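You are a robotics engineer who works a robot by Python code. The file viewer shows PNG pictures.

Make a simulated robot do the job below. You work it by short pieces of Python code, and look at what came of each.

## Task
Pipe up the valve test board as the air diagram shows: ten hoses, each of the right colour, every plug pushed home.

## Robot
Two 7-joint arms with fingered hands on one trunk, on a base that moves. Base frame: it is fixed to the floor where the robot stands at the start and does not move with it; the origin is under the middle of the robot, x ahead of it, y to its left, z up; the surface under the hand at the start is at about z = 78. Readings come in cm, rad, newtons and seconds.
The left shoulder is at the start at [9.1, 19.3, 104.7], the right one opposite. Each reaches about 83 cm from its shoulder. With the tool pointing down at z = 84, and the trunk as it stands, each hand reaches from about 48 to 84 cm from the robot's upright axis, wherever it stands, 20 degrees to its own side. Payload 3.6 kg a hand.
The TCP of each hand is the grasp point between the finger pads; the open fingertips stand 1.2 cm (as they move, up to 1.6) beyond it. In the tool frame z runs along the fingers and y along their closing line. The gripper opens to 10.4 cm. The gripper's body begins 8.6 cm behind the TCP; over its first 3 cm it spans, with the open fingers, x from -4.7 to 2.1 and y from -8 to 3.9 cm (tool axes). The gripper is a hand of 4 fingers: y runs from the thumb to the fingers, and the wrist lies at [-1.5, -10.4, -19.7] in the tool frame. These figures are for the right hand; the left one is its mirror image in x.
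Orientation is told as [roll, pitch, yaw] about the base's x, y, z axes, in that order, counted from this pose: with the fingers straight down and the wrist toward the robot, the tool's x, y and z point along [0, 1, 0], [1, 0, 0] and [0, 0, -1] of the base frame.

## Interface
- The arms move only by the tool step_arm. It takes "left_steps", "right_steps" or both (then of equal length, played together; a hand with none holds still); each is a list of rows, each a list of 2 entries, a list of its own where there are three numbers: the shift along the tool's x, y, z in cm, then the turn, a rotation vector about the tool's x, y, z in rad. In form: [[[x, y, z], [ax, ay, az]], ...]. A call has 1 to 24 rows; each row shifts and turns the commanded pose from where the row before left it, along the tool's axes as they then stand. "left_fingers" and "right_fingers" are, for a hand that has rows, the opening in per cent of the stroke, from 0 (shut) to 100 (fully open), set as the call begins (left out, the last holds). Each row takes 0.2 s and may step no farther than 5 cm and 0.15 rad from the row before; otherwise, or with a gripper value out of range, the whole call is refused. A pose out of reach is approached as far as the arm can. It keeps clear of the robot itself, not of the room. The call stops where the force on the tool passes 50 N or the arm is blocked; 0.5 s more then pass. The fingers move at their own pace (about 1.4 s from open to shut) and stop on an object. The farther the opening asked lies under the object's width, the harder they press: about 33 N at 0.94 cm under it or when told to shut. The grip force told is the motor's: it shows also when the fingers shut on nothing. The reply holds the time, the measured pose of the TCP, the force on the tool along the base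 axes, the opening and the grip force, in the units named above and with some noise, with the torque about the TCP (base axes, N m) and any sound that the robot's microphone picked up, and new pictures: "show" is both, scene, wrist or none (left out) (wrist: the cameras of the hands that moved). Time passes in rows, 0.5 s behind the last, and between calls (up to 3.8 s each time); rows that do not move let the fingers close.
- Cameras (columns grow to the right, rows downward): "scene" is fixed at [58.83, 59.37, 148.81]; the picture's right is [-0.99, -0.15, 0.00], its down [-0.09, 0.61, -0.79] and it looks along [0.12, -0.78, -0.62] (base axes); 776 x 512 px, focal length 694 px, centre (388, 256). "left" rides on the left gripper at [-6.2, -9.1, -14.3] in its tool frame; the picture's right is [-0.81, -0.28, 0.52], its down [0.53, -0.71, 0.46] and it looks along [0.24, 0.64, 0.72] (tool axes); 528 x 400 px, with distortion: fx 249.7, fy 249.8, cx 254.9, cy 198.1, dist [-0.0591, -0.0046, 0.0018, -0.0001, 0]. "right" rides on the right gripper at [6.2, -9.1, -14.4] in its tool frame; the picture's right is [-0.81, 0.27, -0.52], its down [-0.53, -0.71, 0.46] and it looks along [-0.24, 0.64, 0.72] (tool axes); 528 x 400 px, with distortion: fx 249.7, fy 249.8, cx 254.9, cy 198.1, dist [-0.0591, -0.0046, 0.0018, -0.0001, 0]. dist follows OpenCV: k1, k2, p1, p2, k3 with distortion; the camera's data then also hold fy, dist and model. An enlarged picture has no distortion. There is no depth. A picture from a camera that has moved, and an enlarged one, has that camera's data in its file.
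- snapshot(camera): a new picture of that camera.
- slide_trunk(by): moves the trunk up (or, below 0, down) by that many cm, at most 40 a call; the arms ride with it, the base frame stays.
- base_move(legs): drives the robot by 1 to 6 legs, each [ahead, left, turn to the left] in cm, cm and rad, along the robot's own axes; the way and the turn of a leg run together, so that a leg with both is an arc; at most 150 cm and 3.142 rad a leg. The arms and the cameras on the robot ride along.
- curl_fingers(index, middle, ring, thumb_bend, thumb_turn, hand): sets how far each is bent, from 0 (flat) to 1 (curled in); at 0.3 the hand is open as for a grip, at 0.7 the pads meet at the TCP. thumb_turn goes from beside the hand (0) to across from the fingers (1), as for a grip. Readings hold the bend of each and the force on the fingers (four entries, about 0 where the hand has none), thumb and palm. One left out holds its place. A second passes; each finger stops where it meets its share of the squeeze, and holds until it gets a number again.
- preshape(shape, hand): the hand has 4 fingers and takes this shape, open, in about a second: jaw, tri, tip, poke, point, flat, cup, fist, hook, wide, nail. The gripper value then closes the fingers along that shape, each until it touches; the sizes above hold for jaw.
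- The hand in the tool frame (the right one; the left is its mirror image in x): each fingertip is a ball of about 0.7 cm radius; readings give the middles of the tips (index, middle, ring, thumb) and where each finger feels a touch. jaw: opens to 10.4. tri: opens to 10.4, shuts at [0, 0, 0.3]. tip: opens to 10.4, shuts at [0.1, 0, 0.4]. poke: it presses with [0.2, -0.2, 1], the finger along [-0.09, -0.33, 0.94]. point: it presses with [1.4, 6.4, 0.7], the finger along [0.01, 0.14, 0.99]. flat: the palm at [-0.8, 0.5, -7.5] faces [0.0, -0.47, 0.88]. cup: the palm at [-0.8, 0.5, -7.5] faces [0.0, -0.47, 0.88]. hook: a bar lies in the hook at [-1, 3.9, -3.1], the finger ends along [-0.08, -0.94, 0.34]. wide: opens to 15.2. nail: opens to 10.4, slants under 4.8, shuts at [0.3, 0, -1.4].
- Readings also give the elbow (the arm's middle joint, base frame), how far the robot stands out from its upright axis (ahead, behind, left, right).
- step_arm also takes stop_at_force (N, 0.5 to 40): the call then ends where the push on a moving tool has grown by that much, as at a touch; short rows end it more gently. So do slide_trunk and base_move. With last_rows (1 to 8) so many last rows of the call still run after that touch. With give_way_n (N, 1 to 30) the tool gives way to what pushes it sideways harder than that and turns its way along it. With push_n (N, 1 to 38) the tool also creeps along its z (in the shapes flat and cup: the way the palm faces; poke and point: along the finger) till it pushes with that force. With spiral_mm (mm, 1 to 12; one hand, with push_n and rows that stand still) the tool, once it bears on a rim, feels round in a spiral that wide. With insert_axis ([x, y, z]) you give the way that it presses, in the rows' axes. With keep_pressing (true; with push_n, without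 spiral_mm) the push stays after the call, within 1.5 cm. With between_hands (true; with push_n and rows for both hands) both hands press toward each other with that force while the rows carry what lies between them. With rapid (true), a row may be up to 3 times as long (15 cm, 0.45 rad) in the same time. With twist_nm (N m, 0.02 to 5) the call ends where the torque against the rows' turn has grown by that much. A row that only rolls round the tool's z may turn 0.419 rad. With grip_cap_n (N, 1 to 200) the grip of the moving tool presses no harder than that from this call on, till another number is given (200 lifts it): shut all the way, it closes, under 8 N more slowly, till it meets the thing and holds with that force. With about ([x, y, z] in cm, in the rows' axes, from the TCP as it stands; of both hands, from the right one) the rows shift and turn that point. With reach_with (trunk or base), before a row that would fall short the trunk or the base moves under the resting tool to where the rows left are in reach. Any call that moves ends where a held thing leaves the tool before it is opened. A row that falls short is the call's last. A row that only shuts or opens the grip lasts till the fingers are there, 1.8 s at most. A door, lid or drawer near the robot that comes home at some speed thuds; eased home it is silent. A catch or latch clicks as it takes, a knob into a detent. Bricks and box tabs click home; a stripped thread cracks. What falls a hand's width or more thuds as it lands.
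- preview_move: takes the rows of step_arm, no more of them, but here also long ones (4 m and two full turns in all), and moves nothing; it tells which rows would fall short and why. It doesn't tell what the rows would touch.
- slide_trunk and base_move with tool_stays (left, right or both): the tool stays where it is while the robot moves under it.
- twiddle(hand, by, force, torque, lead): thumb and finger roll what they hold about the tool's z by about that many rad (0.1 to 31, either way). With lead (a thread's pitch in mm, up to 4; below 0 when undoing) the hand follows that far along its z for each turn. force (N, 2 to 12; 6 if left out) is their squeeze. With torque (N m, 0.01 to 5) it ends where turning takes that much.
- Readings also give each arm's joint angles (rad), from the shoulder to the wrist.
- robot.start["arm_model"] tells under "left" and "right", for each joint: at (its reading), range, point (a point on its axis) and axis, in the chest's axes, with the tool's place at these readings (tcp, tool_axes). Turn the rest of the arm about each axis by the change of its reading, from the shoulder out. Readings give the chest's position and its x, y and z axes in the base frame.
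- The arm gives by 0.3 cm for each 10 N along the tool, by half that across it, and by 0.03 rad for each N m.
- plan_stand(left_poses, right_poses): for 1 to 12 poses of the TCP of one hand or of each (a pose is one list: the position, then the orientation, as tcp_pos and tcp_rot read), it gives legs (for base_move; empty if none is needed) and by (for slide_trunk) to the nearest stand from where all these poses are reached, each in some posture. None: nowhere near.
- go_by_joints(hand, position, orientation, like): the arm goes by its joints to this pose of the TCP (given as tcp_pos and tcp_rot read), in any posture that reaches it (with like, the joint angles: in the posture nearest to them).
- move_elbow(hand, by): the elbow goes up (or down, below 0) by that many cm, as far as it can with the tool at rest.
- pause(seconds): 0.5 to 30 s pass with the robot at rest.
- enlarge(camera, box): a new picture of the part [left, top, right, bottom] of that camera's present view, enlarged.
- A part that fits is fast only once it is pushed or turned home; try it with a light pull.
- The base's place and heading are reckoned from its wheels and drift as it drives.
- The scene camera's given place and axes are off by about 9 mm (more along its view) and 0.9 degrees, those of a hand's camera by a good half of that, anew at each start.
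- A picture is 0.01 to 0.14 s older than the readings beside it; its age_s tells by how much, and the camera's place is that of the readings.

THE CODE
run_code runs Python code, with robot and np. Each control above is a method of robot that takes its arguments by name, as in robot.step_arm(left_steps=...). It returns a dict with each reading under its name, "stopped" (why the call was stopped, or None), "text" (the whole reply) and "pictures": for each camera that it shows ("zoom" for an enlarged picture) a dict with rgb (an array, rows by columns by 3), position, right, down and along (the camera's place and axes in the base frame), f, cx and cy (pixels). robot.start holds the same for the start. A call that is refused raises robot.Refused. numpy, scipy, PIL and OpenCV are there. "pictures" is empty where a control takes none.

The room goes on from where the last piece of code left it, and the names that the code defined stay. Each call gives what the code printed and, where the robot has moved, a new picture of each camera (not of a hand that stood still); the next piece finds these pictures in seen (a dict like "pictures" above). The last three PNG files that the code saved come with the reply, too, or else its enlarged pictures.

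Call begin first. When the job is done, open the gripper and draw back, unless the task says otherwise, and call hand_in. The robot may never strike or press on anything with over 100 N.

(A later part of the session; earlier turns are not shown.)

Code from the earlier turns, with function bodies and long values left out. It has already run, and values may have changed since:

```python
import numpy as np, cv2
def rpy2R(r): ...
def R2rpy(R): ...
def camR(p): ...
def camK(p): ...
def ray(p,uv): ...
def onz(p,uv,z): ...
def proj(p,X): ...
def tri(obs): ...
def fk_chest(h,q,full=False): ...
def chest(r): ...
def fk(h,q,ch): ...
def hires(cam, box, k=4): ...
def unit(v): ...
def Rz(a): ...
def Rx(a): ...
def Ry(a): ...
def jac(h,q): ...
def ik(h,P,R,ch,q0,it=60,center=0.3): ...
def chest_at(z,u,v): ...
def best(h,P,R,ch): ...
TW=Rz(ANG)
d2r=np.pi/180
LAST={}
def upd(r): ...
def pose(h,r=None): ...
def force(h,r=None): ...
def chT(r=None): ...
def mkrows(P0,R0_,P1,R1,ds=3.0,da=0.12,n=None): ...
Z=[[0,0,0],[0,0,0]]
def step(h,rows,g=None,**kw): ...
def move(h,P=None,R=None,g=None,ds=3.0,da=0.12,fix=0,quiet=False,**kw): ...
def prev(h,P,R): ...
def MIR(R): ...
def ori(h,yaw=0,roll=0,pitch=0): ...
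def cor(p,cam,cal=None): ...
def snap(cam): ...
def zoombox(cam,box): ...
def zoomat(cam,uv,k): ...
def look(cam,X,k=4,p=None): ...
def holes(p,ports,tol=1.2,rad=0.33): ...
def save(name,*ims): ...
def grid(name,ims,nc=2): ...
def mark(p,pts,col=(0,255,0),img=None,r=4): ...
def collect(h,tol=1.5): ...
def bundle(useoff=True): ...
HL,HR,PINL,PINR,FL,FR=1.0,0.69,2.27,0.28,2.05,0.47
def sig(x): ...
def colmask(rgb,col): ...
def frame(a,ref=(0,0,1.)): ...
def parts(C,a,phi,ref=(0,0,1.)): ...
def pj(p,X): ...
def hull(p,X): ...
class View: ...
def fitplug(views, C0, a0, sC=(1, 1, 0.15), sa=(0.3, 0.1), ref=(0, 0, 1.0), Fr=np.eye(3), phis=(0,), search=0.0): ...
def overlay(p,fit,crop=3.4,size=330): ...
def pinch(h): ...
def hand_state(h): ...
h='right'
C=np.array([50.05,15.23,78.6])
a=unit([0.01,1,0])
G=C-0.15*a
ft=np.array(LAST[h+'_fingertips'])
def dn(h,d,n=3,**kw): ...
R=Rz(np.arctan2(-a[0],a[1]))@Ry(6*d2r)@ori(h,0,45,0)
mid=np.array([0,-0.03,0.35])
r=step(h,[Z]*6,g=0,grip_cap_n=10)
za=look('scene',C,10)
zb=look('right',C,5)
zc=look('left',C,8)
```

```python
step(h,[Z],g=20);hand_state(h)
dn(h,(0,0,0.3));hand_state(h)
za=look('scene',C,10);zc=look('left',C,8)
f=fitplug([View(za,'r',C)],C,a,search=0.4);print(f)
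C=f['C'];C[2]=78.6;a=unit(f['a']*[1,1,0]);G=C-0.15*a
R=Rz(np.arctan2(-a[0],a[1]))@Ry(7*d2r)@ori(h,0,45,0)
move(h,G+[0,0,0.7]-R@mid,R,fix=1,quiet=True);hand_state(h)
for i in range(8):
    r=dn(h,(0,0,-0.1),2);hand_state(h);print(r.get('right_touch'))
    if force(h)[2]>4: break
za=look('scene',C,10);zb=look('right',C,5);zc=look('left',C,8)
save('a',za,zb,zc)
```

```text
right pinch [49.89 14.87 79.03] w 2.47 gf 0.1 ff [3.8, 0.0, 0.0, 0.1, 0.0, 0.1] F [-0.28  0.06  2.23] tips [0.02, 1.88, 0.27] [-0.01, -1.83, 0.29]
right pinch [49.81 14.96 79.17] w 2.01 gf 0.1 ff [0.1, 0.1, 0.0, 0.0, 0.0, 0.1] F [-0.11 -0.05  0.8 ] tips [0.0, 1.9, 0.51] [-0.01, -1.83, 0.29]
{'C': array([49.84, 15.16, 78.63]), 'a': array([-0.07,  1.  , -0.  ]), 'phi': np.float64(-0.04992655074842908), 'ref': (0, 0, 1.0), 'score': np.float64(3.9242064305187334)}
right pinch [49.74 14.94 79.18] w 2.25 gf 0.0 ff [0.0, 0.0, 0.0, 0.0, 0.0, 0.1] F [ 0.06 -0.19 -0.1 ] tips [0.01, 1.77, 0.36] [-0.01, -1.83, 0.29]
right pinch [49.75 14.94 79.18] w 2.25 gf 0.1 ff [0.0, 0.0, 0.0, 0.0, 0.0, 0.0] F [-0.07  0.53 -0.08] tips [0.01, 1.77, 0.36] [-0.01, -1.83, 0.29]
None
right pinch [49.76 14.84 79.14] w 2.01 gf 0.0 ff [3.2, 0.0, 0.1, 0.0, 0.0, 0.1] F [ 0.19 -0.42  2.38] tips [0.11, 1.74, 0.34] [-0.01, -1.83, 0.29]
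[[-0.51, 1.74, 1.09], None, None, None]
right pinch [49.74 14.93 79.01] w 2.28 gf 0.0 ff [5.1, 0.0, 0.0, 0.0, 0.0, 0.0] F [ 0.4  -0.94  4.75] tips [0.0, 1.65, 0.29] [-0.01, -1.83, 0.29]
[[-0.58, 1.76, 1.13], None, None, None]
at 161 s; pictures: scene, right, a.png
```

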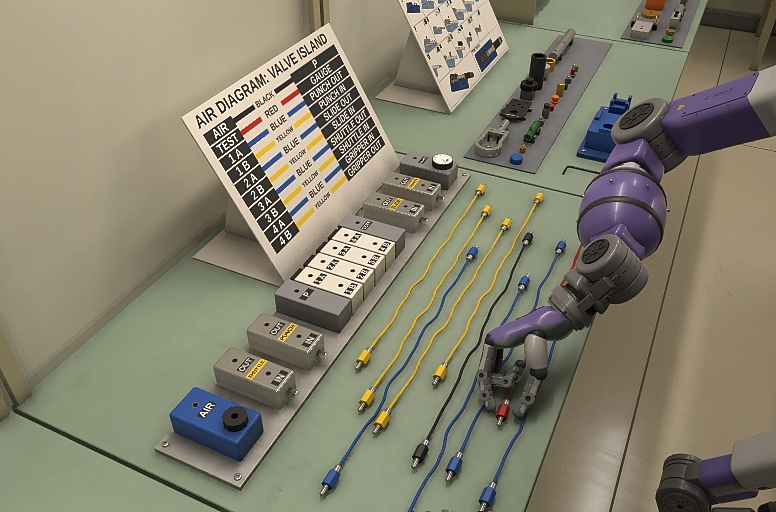

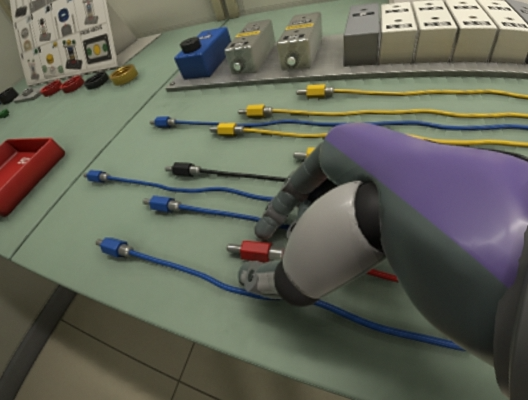

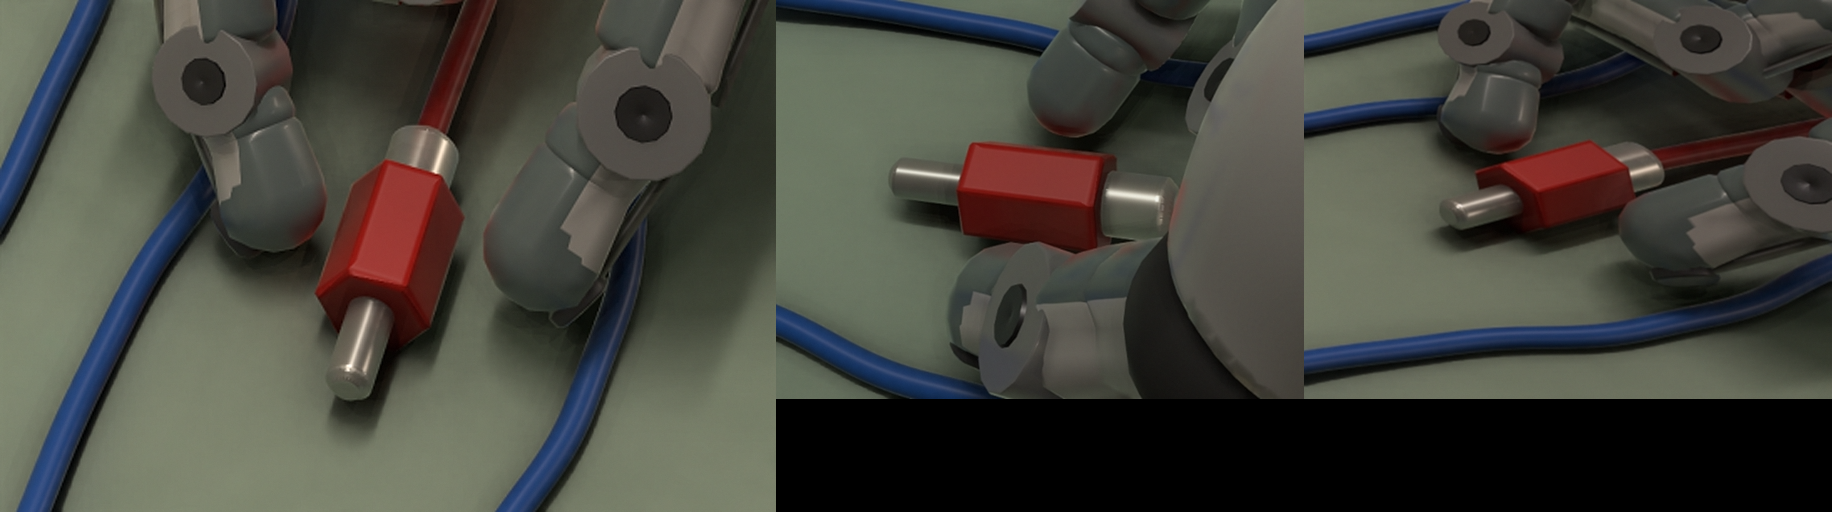

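```python
R=Rz(np.arctan2(-a[0],a[1]))@Ry(0.5*d2r)@ori(h,0,45,0)
dn(h,(0,0,0.3),0)
move(h,G+[0,0,0.6]-R@mid,R,fix=2,quiet=True);hand_state(h)
for i in range(8):
    r=dn(h,(0,0,-0.1),2)
    if force(h)[2]>4: break
hand_state(h);print(r.get('right_touch'))
r=step(h,[Z]*8,g=0,grip_cap_n=15);hand_state(h);print(r.get('right_touch'),r['stopped'])
z1=look('left',C,8)
P,R=pose(h);r=step(h,[[(R.T@np.array([0,0,0.6])).tolist(),[0,0,0]]]*5+[Z]*2);hand_state(h);print(r.get('right_touch'),r['stopped'])
X=pinch(h)
za=look('scene',X,10);zb=look('right',X,5);zc=look('left',X,8)
save('a',za,zb,zc)
```

```text
right pinch [50.05 15.02 79.1 ] w 2.28 gf 0.0 ff [0.1, 0.0, 0.0, 0.0, 0.1, 0.0] F [ 0.46 -0.49 -0.5 ] tips [0.03, 1.89, 0.37] [-0.01, -1.83, 0.29]
right pinch [49.77 15.   78.97] w 2.03 gf 0.1 ff [1.7, 0.0, 0.1, 0.0, 5.0, 0.1] F [-1.26 -1.28  7.08] tips [0.06, 1.67, 0.41] [-0.04, -1.92, 0.23]
[[-0.56, 1.86, 1.14], None, None, [-0.51, -2.07, 1.14]]
right pinch [49.96 15.11 79.14] w 1.05 gf 14.7 ff [13.3, 0.0, 0.0, 0.1, 12.7, 0.1] F [ 0.56 -0.22  5.25] tips [0.17, 1.05, 0.31] [0.23, -1.26, 0.2]
[[0.07, 0.55, 0.53], None, None, [-0.13, -0.71, 0.46]] None
right pinch [49.9  15.02 81.88] w 0.88 gf 6.4 ff [4.9, 0.0, 0.0, 0.0, 4.8, 0.0] F [ 0.07 -0.06  0.13] tips [0.18, 0.97, 0.38] [0.05, -1.24, 0.34]
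[[0.02, 0.69, 0.64], None, None, [-0.1, -0.69, 0.43]] None
at 174 s; pictures: scene, right, a.png
```

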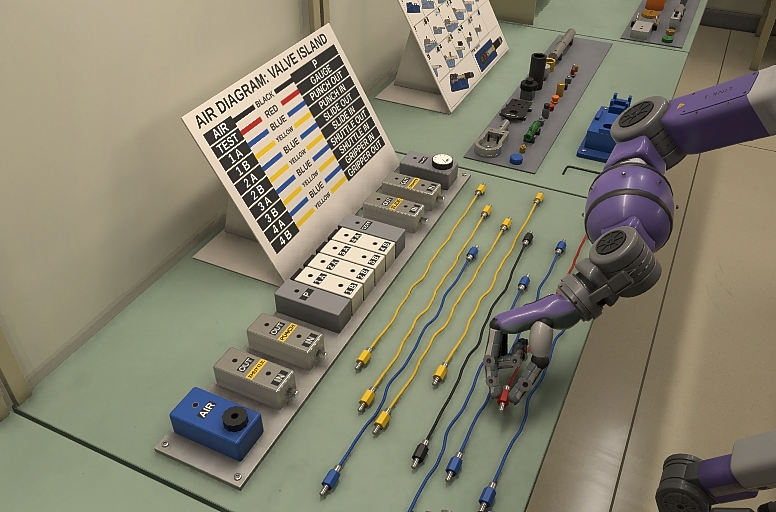

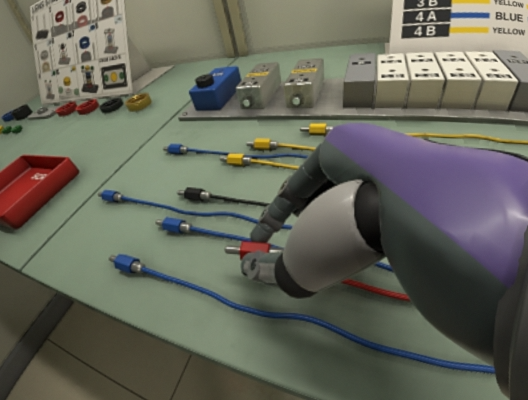

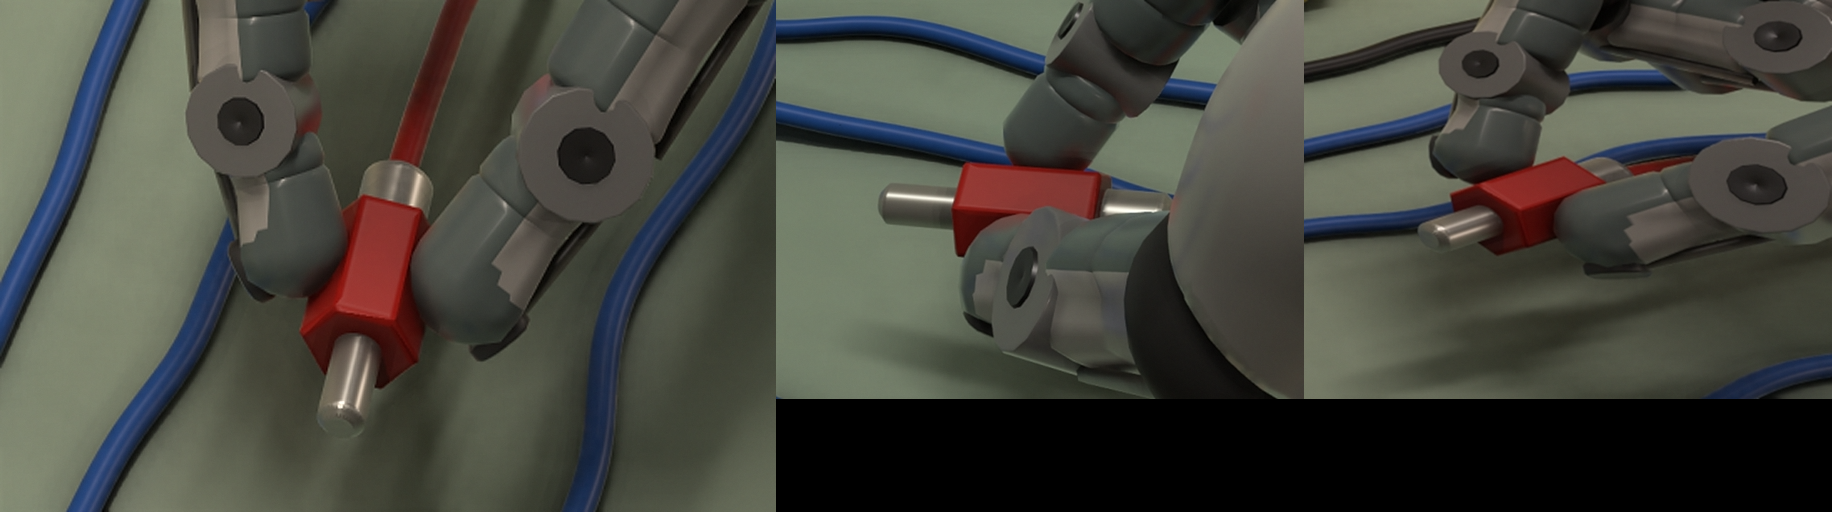

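```python
open('/workdir/lib.py','a').write('''
def other(h): return 'left' if h=='right' else 'right'
def balls(h):
    P,R=pose(h);ft=np.array(LAST[h+'_fingertips']);s=1 if h=='right' else -1
    th=ft[3];ix=ft[0]
    L=[(th,.72),(th+[0,-.6,-.65],.72),(th+[0,-1.2,-1.3],.8),(th+[0,-1.7,-2.3],.8),(th+[0,-2.2,-3.5],1.0),(th+[0,-2.4,-5],1.5),(th+[0,-2.4,-6.5],1.6),(ix,.7),(ix+[0,.4,-.7],.7),(ix+[0,.8,-1.3],.7),(ix+[.1*s,1.1,-2.3],.7),(ix+[.2*s,1.4,-3.5],.8)]
    return [(P+R@np.array(x),r) for x,r in L]
HOLD={}
def inhand(h,col,cams=None,guess=None,name='a',show=True):
    P,R=pose(h);s=1 if h=='right' else -1
    Ct,at=guess or HOLD[h]
    C=P+R@Ct;a=R@at;cams=cams or [h,'scene']
    zs=[look(c,C,{'scene':10,h:4.5}.get(c,7)) for c in cams];b=balls(h)
    vs=[View(z,col,C,balls=b,w=1.0 if c==h else 0.7) for z,c in zip(zs,cams)]
    f=fitplug(vs,C,a,sC=(0.4,0.12,0.4),sa=(0.3,0.15),ref=R[:,1],Fr=R,phis=(0,0.52))
    Ct=R.T@(f['C']-P);at=R.T@f['a'];HOLD[h]=(Ct,at)
    print('inhand C',Ct,'a',at,'theta %.1f'%(np.arctan2(s*at[0],at[2])/d2r),'tip',Ct+PINL*at,'phi %.2f score %.2f'%(f['phi'],f['score']))
    ims=[overlay(z,f) for z in zs]
    if show: save(name,*ims)
    return f,ims
''')
exec(open('/workdir/lib.py').read())
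HOLD[h]=(np.array([-0.3,0,0.7]),unit([1,0,1]))
f,i1=inhand(h,'r',[h,'scene','left'],show=False)
P=pose(h)[0]
move(h,P+[0,-3,3],Rz(15*d2r)@ori(h,0,15,0),ds=1.5,da=0.08);hand_state(h)
move(h,P+[2,-7,5],ori(h,45,-40,0),ds=1.5,da=0.08);hand_state(h)
f,i2=inhand(h,'r',[h,'scene','left'],show=False)
grid('a',i1+i2,3)
```

```text
inhand C [-1.67 -0.09  2.97] a [0.72 0.03 0.69] theta 46.2 tip [-0.01 -0.02  4.56] phi 0.56 score 1.60
STOP right stopped in row 2 (right hand): the held thing left the tool; the commanded pose is now the measured one
right at [50.04 14.69 82.01] err 4.27 0.552 F [0.51 0.05 0.4 ] elb [ 42.93 -29.85  98.07] q [ 1.4   0.44 -1.71  2.09 -0.02 -1.    2.21]
right pinch [49.93 14.9  81.79] w 0.01 gf 15.1 ff [0.0, 0.0, 0.0, 0.1, 0.0, 0.0] F [0.51 0.05 0.4 ] tips [0.16, 0.3, 0.41] [-0.17, -0.49, 0.21]
right at [52.2   7.75 86.99] err 0.16 0.002 F [ 0.11 -0.7  -0.2 ] elb [ 50.54 -15.13 112.54] q [ 1.96 -0.03 -1.99  2.09  0.5  -1.78  1.21]
right pinch [52.29  7.51 86.76] w 0.01 gf 14.8 ff [0.0, 0.0, 0.0, 0.1, 0.1, 0.0] F [ 0.11 -0.7  -0.2 ] tips [0.16, 0.3, 0.41] [-0.23, -0.51, 0.24]
inhand C [-2.25 -0.04  2.31] a [ 0.47 -0.07  0.88] theta 27.9 tip [-1.17 -0.2   4.33] phi 0.63 score -0.01
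at 184 s; pictures: scene, right, a.png
```

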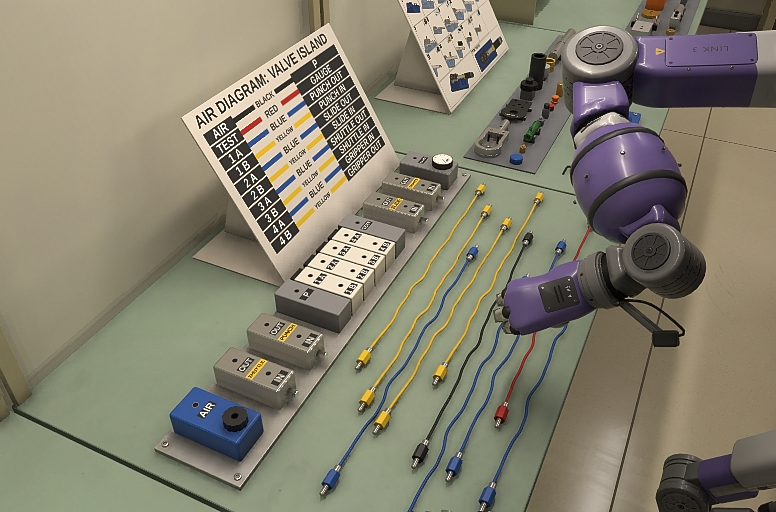

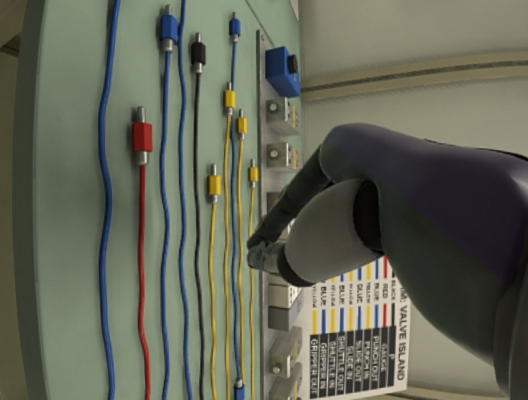

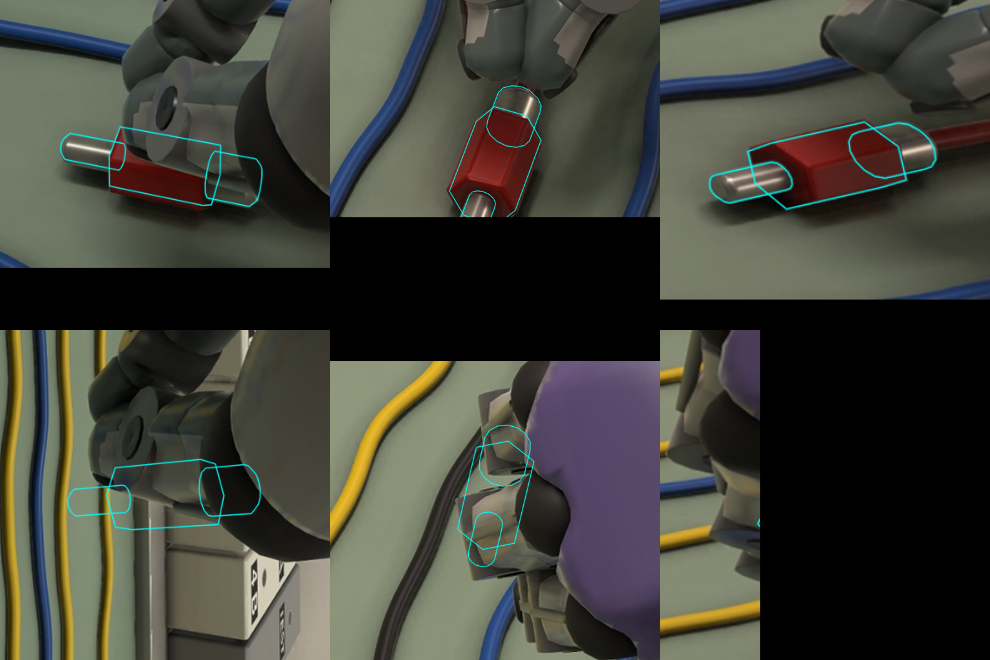

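```python
open('/workdir/lib.py','a').write('''
def dn(h,d,n=3,g=None,**kw):
    P,R=pose(h);return step(h,[[(R.T@np.array(d,float)).tolist(),[0,0,0]]]+[Z]*n,g,**kw)
def touchdown(h,F=3,s=0.08,n=12):
    for i in range(n):
        r=dn(h,(0,0,-s),2)
        if force(h)[2]>F: break
    return r
''')
exec(open('/workdir/lib.py').read())
move(h,[50,12,84],ori(h,0,10,0),g=21)
C=np.array([49.9,15.1,78.6])
f=fitplug([View(look('scene',C,10),'r',C),View(look('left',C,7),'r',C)],C,(0,1,0),search=0.8);print(f)
C=f['C'];C[2]=78.6;a=unit(f['a']*[1,1,0]);G=C-0.1*a
R=Rz(np.arctan2(-a[0],a[1]))@ori(h,0,0,0)
move(h,G+[0,0,2]-R@mid,R,fix=1)
move(h,G+[0,0,0.5]-R@mid,R,fix=1,quiet=True);hand_state(h)
r=touchdown(h);hand_state(h);print(r.get('right_touch'))
z0=look('scene',C,10)
r=step(h,[Z]*8,g=0,grip_cap_n=20);hand_state(h);print(r.get('right_touch'),r['stopped'])
z1=look('scene',C,10)
r=dn(h,(0,0,0.5),0);r=dn(h,(0,0,0.5),5);hand_state(h);print(r.get('right_touch'),r['stopped'])
z2=look('scene',C,10)
upd(robot.pause(seconds=4));hand_state(h)
z3=look('scene',C,10)
grid('a',[z['rgb'][60:460,170:610] for z in (z0,z1,z2,z3)],4)
```

```text
right at [49.98 11.98 84.16] err 0.16 0.004 F [-0.03  0.1   0.  ] elb [ 47.38 -20.88 101.96] q [ 1.59  0.16 -1.65  2.09  0.41 -1.74  1.91]
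{'C': array([49.91, 15.57, 78.76]), 'a': array([-0.04,  1.  ,  0.  ]), 'phi': np.float64(-0.12165660972122615), 'ref': (0, 0, 1.0), 'score': np.float64(4.0776896153887625)}
right at [50.06 15.52 80.91] err 0.13 0.004 F [ 0.06  1.17 -1.1 ] elb [ 46.53 -14.25 100.52] q [ 1.55 -0.04 -1.68  1.83  0.42 -1.78  1.76]
right pinch [49.89 15.61 79.15] w 2.22 gf 0.1 ff [0.0, 0.1, 0.1, 0.1, 0.0, 0.0] F [ 0.54 -0.04  0.1 ] tips [-0.01, 1.67, 0.36] [0.0, -1.85, 0.3]
right pinch [49.74 15.71 78.89] w 2.09 gf 0.1 ff [3.4, 0.1, 0.1, 0.0, 0.5, 0.0] F [-0.62  0.84  3.96] tips [-0.01, 1.67, 0.36] [0.0, -1.85, 0.3]
[[0.24, 1.88, 1.16], None, None, [0.45, -2.24, 1.16]]
right pinch [49.85 15.76 78.82] w 0.99 gf 4.9 ff [6.0, 0.0, 0.0, 0.0, 5.1, 0.1] F [-0.89  0.25  4.78] tips [0.08, 1.21, 0.48] [0.11, -1.19, 0.35]
[[0.1, 0.89, 0.7], None, None, [-0.03, -0.7, 0.58]] None
right pinch [49.92 15.6  79.72] w 0.95 gf 5.0 ff [3.5, 0.0, 0.1, 0.0, 3.5, 0.0] F [ 0.1  -0.06  0.11] tips [0.08, 1.21, 0.48] [0.14, -1.18, 0.32]
[[0.08, 0.85, 0.64], None, None, [0.1, -0.66, 0.62]] None
right pinch [49.92 15.6  79.71] w 0.95 gf 5.2 ff [3.5, 0.0, 0.0, 0.0, 3.5, 0.1] F [-0.11 -0.1  -0.26] tips [0.08, 1.21, 0.48] [0.14, -1.18, 0.32]
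at 207 s; pictures: scene, right, a.png
```

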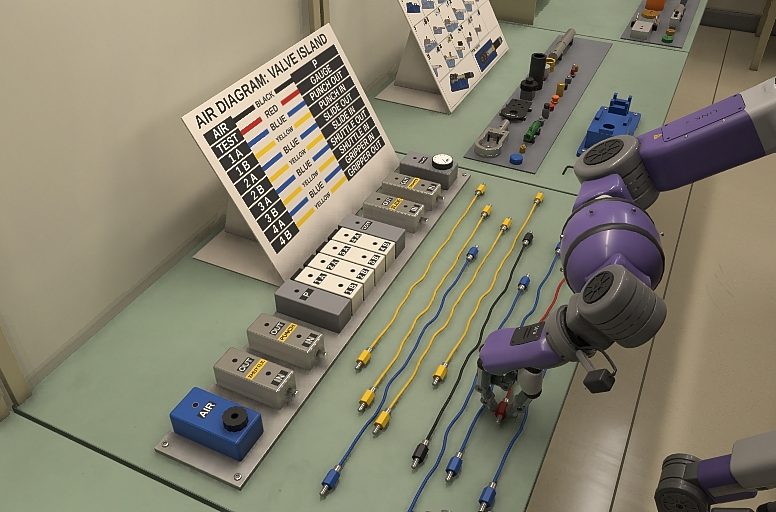

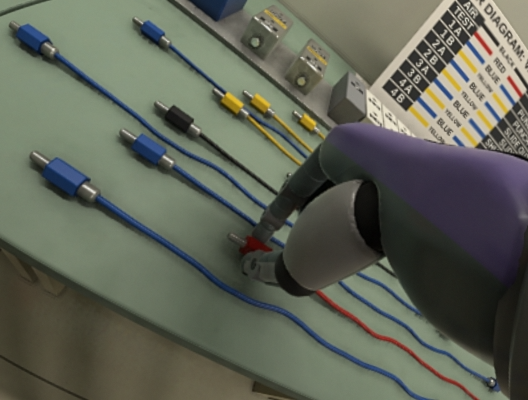

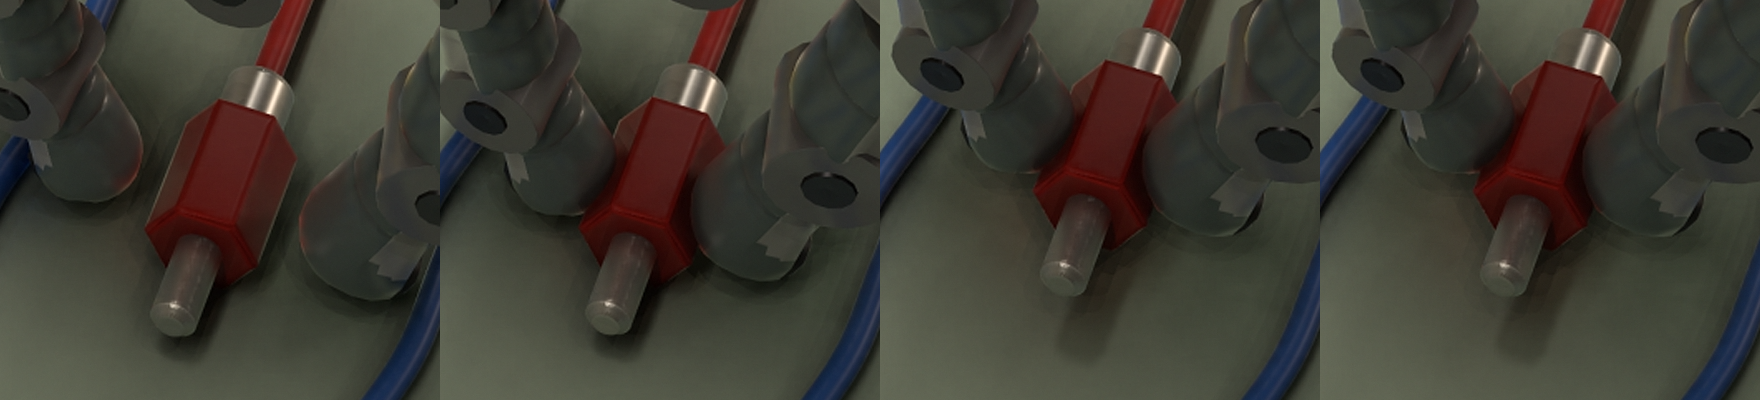

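```python
r=dn(h,(0,0,-0.8),2);step(h,[Z],g=22);dn(h,(0,0,3),0)
upd(robot.preshape(shape='nail',hand=h));step(h,[Z],g=21);hand_state(h)
f=fitplug([View(look('scene',C,10),'r',C),View(look('left',C,7),'r',C)],C,(0,1,0),search=0.4);print(f)
C=f['C'];C[2]=78.6;a=unit(f['a']*[1,1,0]);G=C-0.1*a
R=Rz(np.arctan2(-a[0],a[1]))@ori(h,0,0,0)
ft=np.array(LAST[h+'_fingertips']);midn=(ft[0]+ft[3])/2;print(midn)
move(h,G+[0,0,1.6]-R@midn,R,fix=1)
move(h,G+[0,0,0.6]-R@midn,R,fix=1,quiet=True);hand_state(h)
r=touchdown(h);hand_state(h);print(r.get('right_touch'))
z0=look('scene',C,10);y0=look('left',C,7)
r=step(h,[Z]*8,g=0,grip_cap_n=12,push_n=3);hand_state(h);print(r.get('right_touch'),r['stopped'])
z1=look('scene',C,10);y1=look('left',C,7)
r=dn(h,(0,0,0.5),0);r=dn(h,(0,0,0.5),5);hand_state(h);print(r.get('right_touch'),r['stopped'])
z2=look('scene',C,10);y2=look('left',C,7)
upd(robot.pause(seconds=4));hand_state(h)
grid('a',[z['rgb'][60:460,124:652] for z in (z0,z1,z2)]+[y0,y1,y2],3)
```

```text
right pinch [49.58 15.65 83.7 ] w 2.09 gf 0.0 ff [0.0, 0.0, 0.0, 0.0, 0.0, 0.0] F [ 0.1  -0.19 -0.01] tips [0.27, 1.48, -1.49] [0.2, -1.75, -1.61]
{'C': array([49.96, 15.61, 78.78]), 'a': array([-0.04,  1.  ,  0.01]), 'phi': np.float64(0.052167686710200306), 'ref': (0, 0, 1.0), 'score': np.float64(3.975423745750764)}
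[ 0.24 -0.14 -1.55]
right at [50.12 15.42 78.63] err 0.15 0.006 F [-0.76  0.08 -0.8 ] elb [ 44.53 -15.05  97.67] q [ 1.43 -0.02 -1.64  1.79  0.29 -1.77  1.69]
right pinch [49.95 15.55 78.9 ] w 2.21 gf 0.1 ff [0.0, 0.0, 0.0, 0.1, 0.0, 0.0] F [-0.04 -0.22  0.4 ] tips [0.35, 1.85, -1.27] [0.18, -1.97, -1.5]
right pinch [50.07 15.33 78.79] w 2.19 gf 0.1 ff [0.3, 0.1, 0.0, 0.0, 0.0, 0.0] F [0.11 0.09 4.04] tips [0.16, 1.77, -1.43] [0.18, -1.97, -1.5]
[[0.6, 1.41, -0.68], None, None, None]
right pinch [49.96 15.4  78.84] w 0.91 gf 4.8 ff [5.5, 0.0, 0.0, 0.1, 5.6, 0.1] F [ 0.68 -0.06  3.41] tips [0.32, 1.05, -1.35] [0.26, -1.4, -1.47]
[[0.19, 0.54, -1.19], None, None, [0.2, -0.83, -1.18]] None
right pinch [50.04 15.5  79.59] w 0.89 gf 5.0 ff [4.0, 0.1, 0.0, 0.0, 4.0, 0.1] F [ 0.23  0.05 -0.02] tips [0.3, 1.15, -1.28] [0.28, -1.36, -1.48]
[[0.31, 0.58, -1.08], None, None, [0.25, -0.79, -1.23]] None
right pinch [50.04 15.5  79.59] w 0.89 gf 5.4 ff [4.0, 0.0, 0.0, 0.0, 3.9, 0.0] F [-0.   -0.06 -0.18] tips [0.3, 1.15, -1.28] [0.28, -1.36, -1.48]
at 233 s; pictures: scene, right, a.png
```

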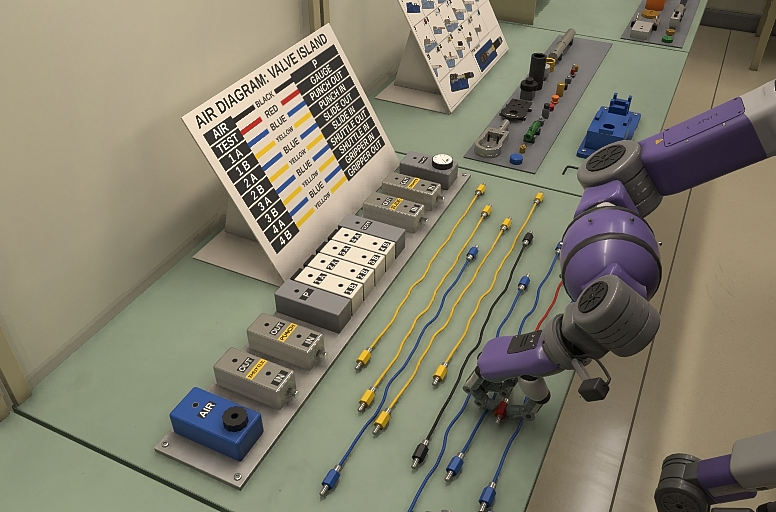

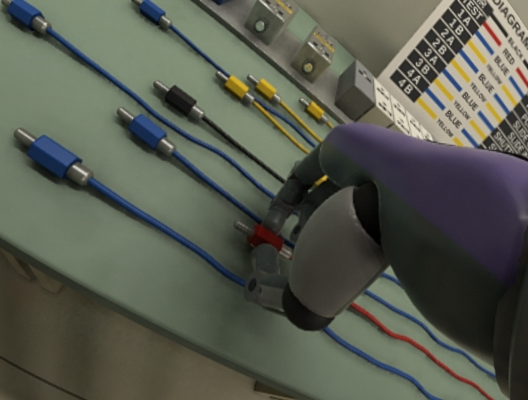

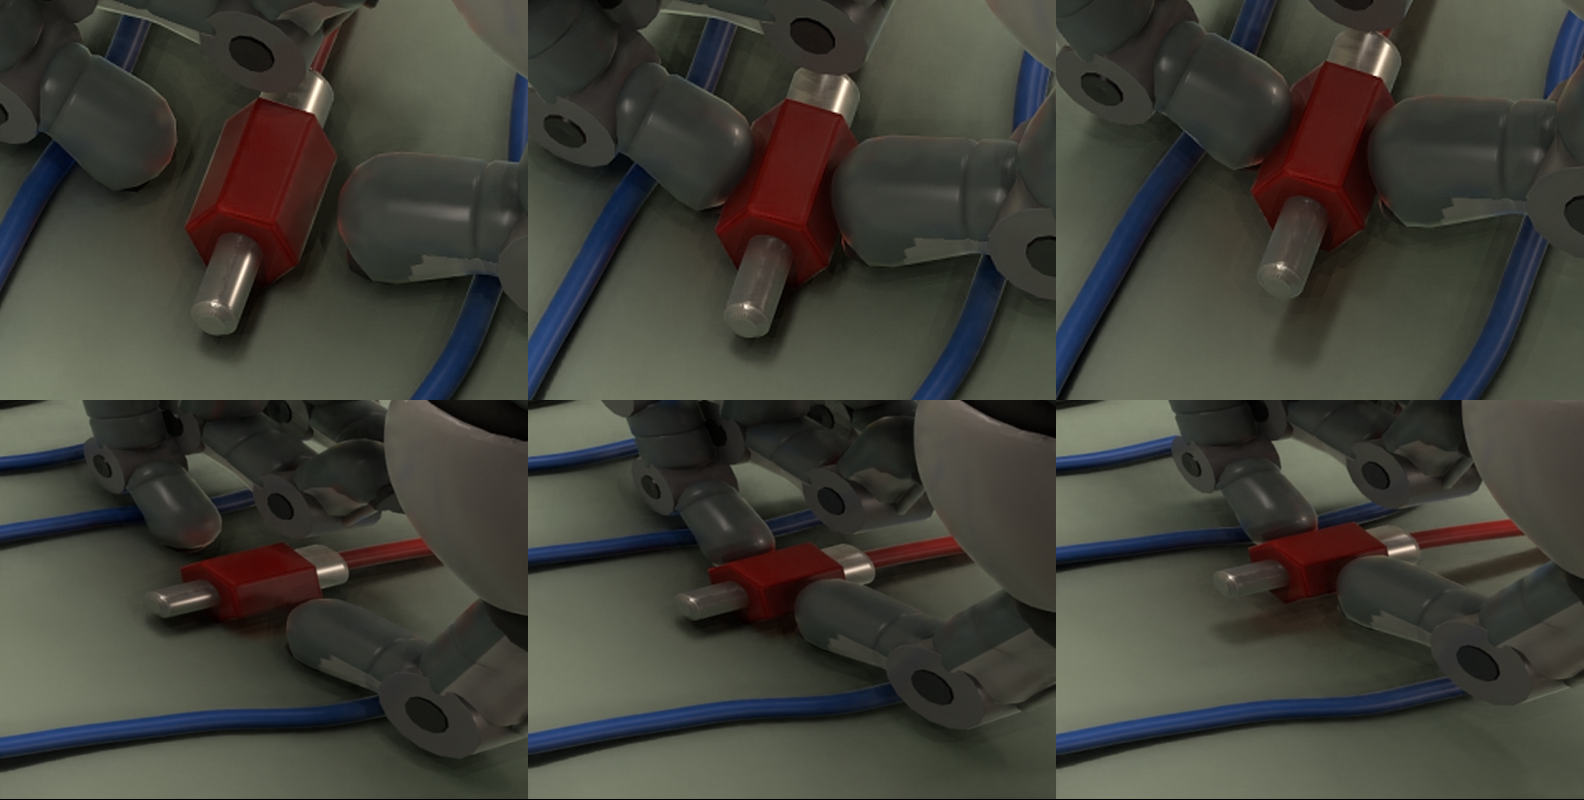

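```python
r=dn(h,(0,0,-0.7),2);step(h,[Z],g=22);dn(h,(0,0,3),0);dn(h,(0,0,2),0)
upd(robot.preshape(shape='tip',hand=h));step(h,[Z],g=20)
move(h,C+[0,-2,3],ori(h,0,45,0))
def refit(C,a,col,cams=('scene','left')):
    f=fitplug([View(look(c,C,10 if c=='scene' else 6),col,C) for c in cams],C,a,search=0.4);print(f['C'],f['a'],round(f['phi'],2),round(f['score'],2))
    C=f['C'].copy();C[2]=78.6;return C,unit(f['a']*[1,1,0])
C,a=refit(C,a,'r',('scene','right'));G=C-0.1*a
R=Rz(np.arctan2(-a[0],a[1]))@ori(h,0,45,0)
move(h,G+[0,0,1.5]-R@mid,R,fix=1,quiet=True)
move(h,G+[0,0,0.65]-R@mid,R,fix=1,quiet=True);hand_state(h)
r=touchdown(h,2.5);hand_state(h);print(r.get('right_touch'))
z0=look('scene',C,10);y0=look('right',C,5)
r=step(h,[Z]*8,g=0,grip_cap_n=5);hand_state(h);print(r.get('right_touch'),r['stopped'])
z1=look('scene',C,10);y1=look('right',C,5)
r=dn(h,(0,0,0.5),0);r=dn(h,(0,0,0.5),5);hand_state(h);print(r.get('right_touch'),r['stopped'])
for i in range(3):
    r=upd(robot.pause(seconds=4));hand_state(h);print(r.get('right_touch'))
z2=look('scene',C,10);y2=look('right',C,5)
grid('a',[z['rgb'][60:460,124:652] for z in (z0,z1,z2)]+[y0,y1,y2],3)
```

```text
right at [50.11 13.68 81.76] err 0.23 0.006 F [ 0.49  0.78 -0.6 ] elb [ 38.31 -30.28  93.55] q [ 1.18  0.47 -1.5   2.13 -0.07 -1.06  2.05]
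[49.85 15.57 78.66] [-0.05  1.   -0.01] 0.01 2.35
right pinch [49.85 15.36 79.28] w 2.07 gf 0.1 ff [0.1, 0.1, 0.0, 0.0, 0.0, 0.0] F [ 0.25 -0.13 -0.1 ] tips [-0.01, 1.76, 0.41] [-0.07, -1.88, 0.34]
right pinch [49.9  15.52 78.95] w 2.1 gf 0.2 ff [0.7, 0.0, 0.0, 0.0, 3.1, 0.0] F [ 0.52 -0.24  4.26] tips [0.02, 1.81, 0.43] [0.11, -1.99, 0.37]
[[-0.55, 1.92, 1.12], None, None, [-0.54, -2.21, 1.12]]
right pinch [49.62 15.62 78.96] w 0.86 gf 4.8 ff [4.6, 0.0, 0.1, 0.0, 6.7, 0.0] F [-0.73 -0.43  3.61] tips [0.12, 1.01, 0.4] [0.17, -1.44, 0.35]
[[-0.11, 0.58, 0.63], None, None, [-0.06, -0.93, 0.66]] None
right pinch [49.85 15.7  79.87] w 1.06 gf 3.2 ff [2.6, 0.0, 0.1, 0.0, 2.5, 0.1] F [-0.1  -0.25 -0.06] tips [0.12, 1.01, 0.4] [0.17, -1.4, 0.34]
[[-0.03, 0.63, 0.63], None, None, [-0.07, -0.77, 0.47]] None
right pinch [49.84 15.67 79.98] w 0.0 gf 3.9 ff [0.1, 0.0, 0.0, 0.0, 0.0, 0.0] F [-0.27 -0.04  0.74] tips [0.2, 0.48, 0.43] [0.11, -0.56, 0.28]
None
right pinch [49.79 15.67 79.94] w 0.0 gf 5.1 ff [0.0, 0.0, 0.1, 0.0, 0.0, 0.0] F [-0.44  0.22  1.1 ] tips [0.2, 0.48, 0.43] [0.05, -0.64, 0.32]
None
right pinch [49.79 15.67 79.94] w 0.0 gf 4.8 ff [0.0, 0.0, 0.1, 0.0, 0.0, 0.1] F [-0.51  0.3   1.08] tips [0.2, 0.48, 0.43] [0.05, -0.64, 0.32]
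None
at 270 s; pictures: scene, right, a.png
```

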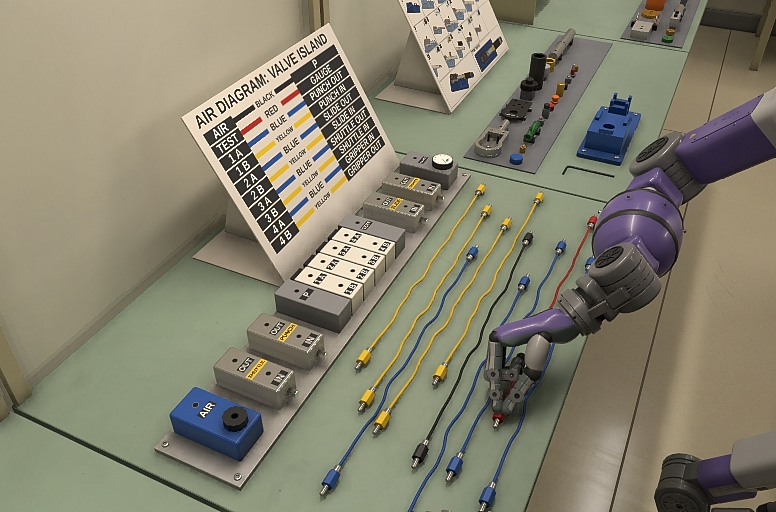

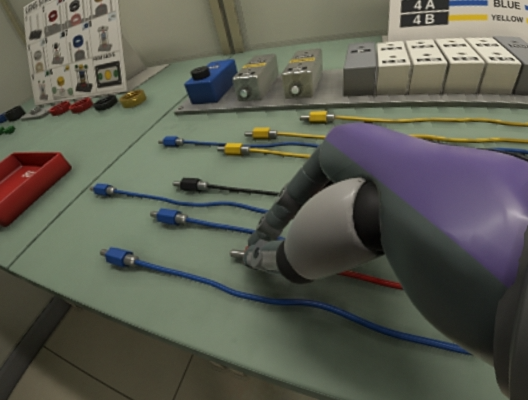

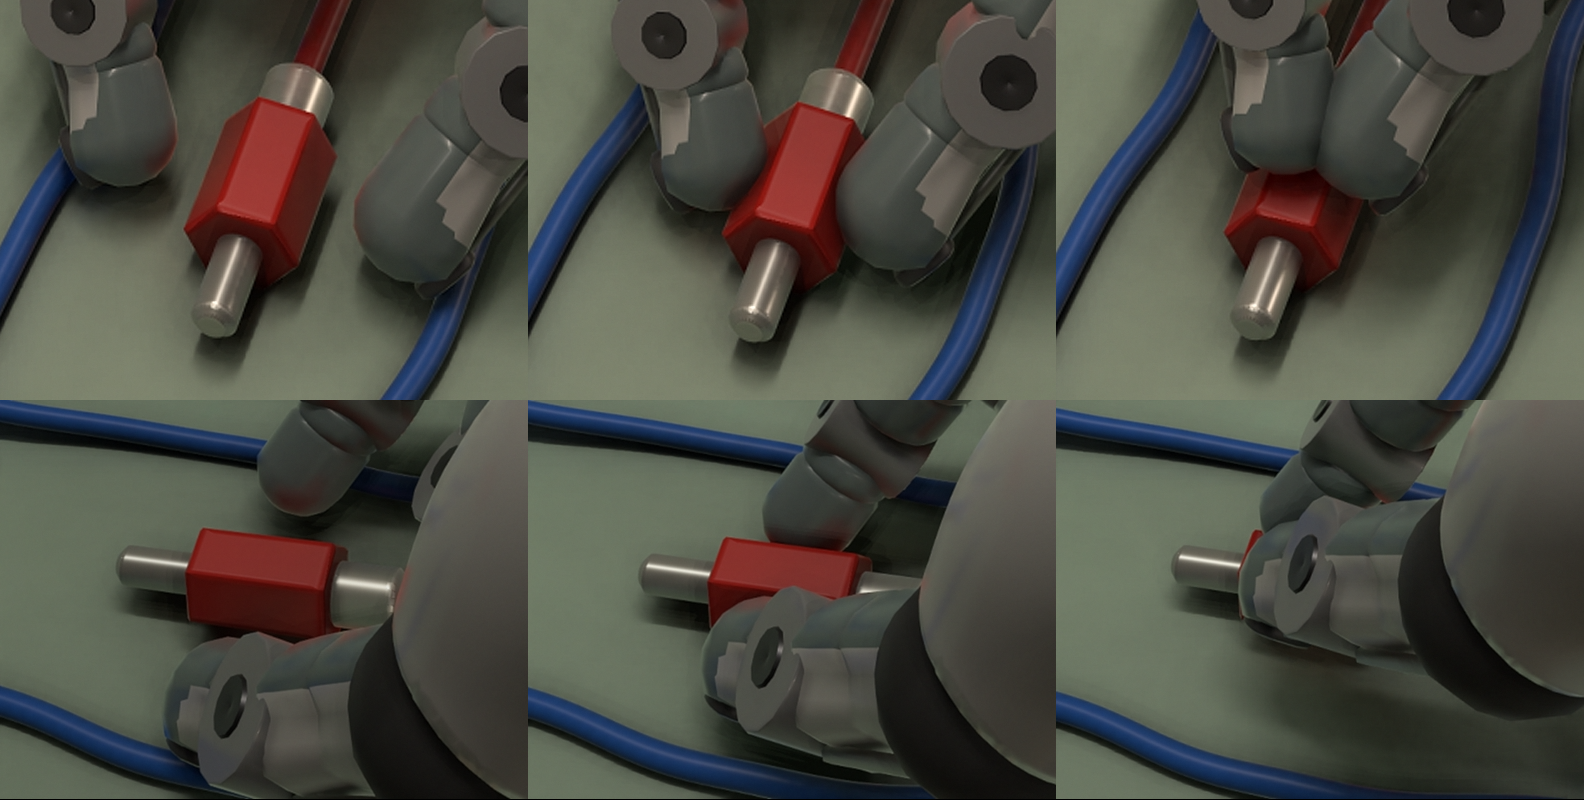

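```python
dn(h,(0,0,1.5),0);step(h,[Z],g=18)
move(h,C+[0,-4,3.5],ori(h,0,45,0))
C,a=refit(C,a,'r',('scene','right'));G=C-1.62*a
R=Rz(np.arctan2(-a[0],a[1]))@ori(h,0,45,0)
move(h,G+[0,0,1.5]-R@mid,R,fix=1,quiet=True)
move(h,G+[0,0,0.65]-R@mid,R,fix=1,quiet=True);hand_state(h)
r=touchdown(h,2.5);hand_state(h);print(r.get('right_touch'))
z0=look('scene',G,10);y0=look('right',G,5)
r=step(h,[Z]*8,g=0,grip_cap_n=10);hand_state(h);print(r.get('right_touch'),r['stopped'])
z1=look('scene',G,10);y1=look('right',G,5)
r=dn(h,(0,0,0.5),0);r=dn(h,(0,0,0.5),5);hand_state(h);print(r.get('right_touch'),r['stopped'])
for i in range(3):
    r=upd(robot.pause(seconds=4));hand_state(h);print(r.get('right_touch'))
z2=look('scene',G,10);y2=look('right',G,5)
grid('a',[z['rgb'][60:460,124:652] for z in (z0,z1,z2)]+[y0,y1,y2],3)
```

```text
right at [49.83 11.73 82.16] err 0.17 0.005 F [-1.49 -0.25 -0.2 ] elb [ 37.98 -32.13  94.36] q [ 1.19  0.53 -1.49  2.19 -0.05 -1.06  2.04]
[50.1  15.66 78.61] [-0.02  1.    0.01] -0.1 3.64
right pinch [50.11 14.15 79.24] w 1.92 gf 0.2 ff [0.1, 0.1, 0.0, 0.1, 0.0, 0.0] F [-0.1  -0.35 -0.8 ] tips [0.0, 1.58, 0.39] [-0.01, -1.69, 0.34]
right pinch [50.2  14.03 79.07] w 1.93 gf 0.0 ff [0.1, 0.0, 0.0, 0.0, 0.0, 0.1] F [0.02 0.32 4.6 ] tips [0.04, 1.51, 0.4] [-0.01, -1.69, 0.34]
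None
right pinch [50.33 14.12 78.94] w 0.6 gf 4.9 ff [3.5, 0.0, 0.0, 0.0, 3.9, 0.0] F [ 0.02 -0.12  1.74] tips [0.14, 0.89, 0.43] [0.09, -0.88, 0.29]
[[-0.04, 0.31, 0.53], None, None, [-0.13, -0.58, 0.41]] None
right pinch [50.19 14.14 79.88] w 0.53 gf 3.7 ff [3.2, 0.0, 0.1, 0.1, 2.9, 0.0] F [-0.24 -0.19 -0.39] tips [0.14, 0.89, 0.43] [0.07, -1.17, 0.22]
[[0.07, 0.28, 0.43], None, None, [-0.08, -0.49, 0.56]] None
right pinch [50.02 14.12 79.76] w 0.01 gf 9.5 ff [0.1, 0.0, 0.0, 0.1, 0.0, 0.0] F [ 0.04 -0.02  0.03] tips [0.15, 0.31, 0.44] [-0.14, -0.92, 0.37]
None
right pinch [50.06 14.17 79.77] w 0.01 gf 9.5 ff [0.1, 0.1, 0.0, 0.1, 0.1, 0.1] F [-0.08 -0.01  0.15] tips [0.19, 0.3, 0.44] [-0.1, -0.83, 0.42]
None
right pinch [50.1  14.16 79.78] w 0.01 gf 9.4 ff [0.1, 0.0, 0.1, 0.1, 0.1, 0.1] F [-0.03 -0.05  0.04] tips [0.2, 0.37, 0.4] [-0.1, -0.83, 0.42]
None
at 301 s; pictures: scene, right, a.png
```

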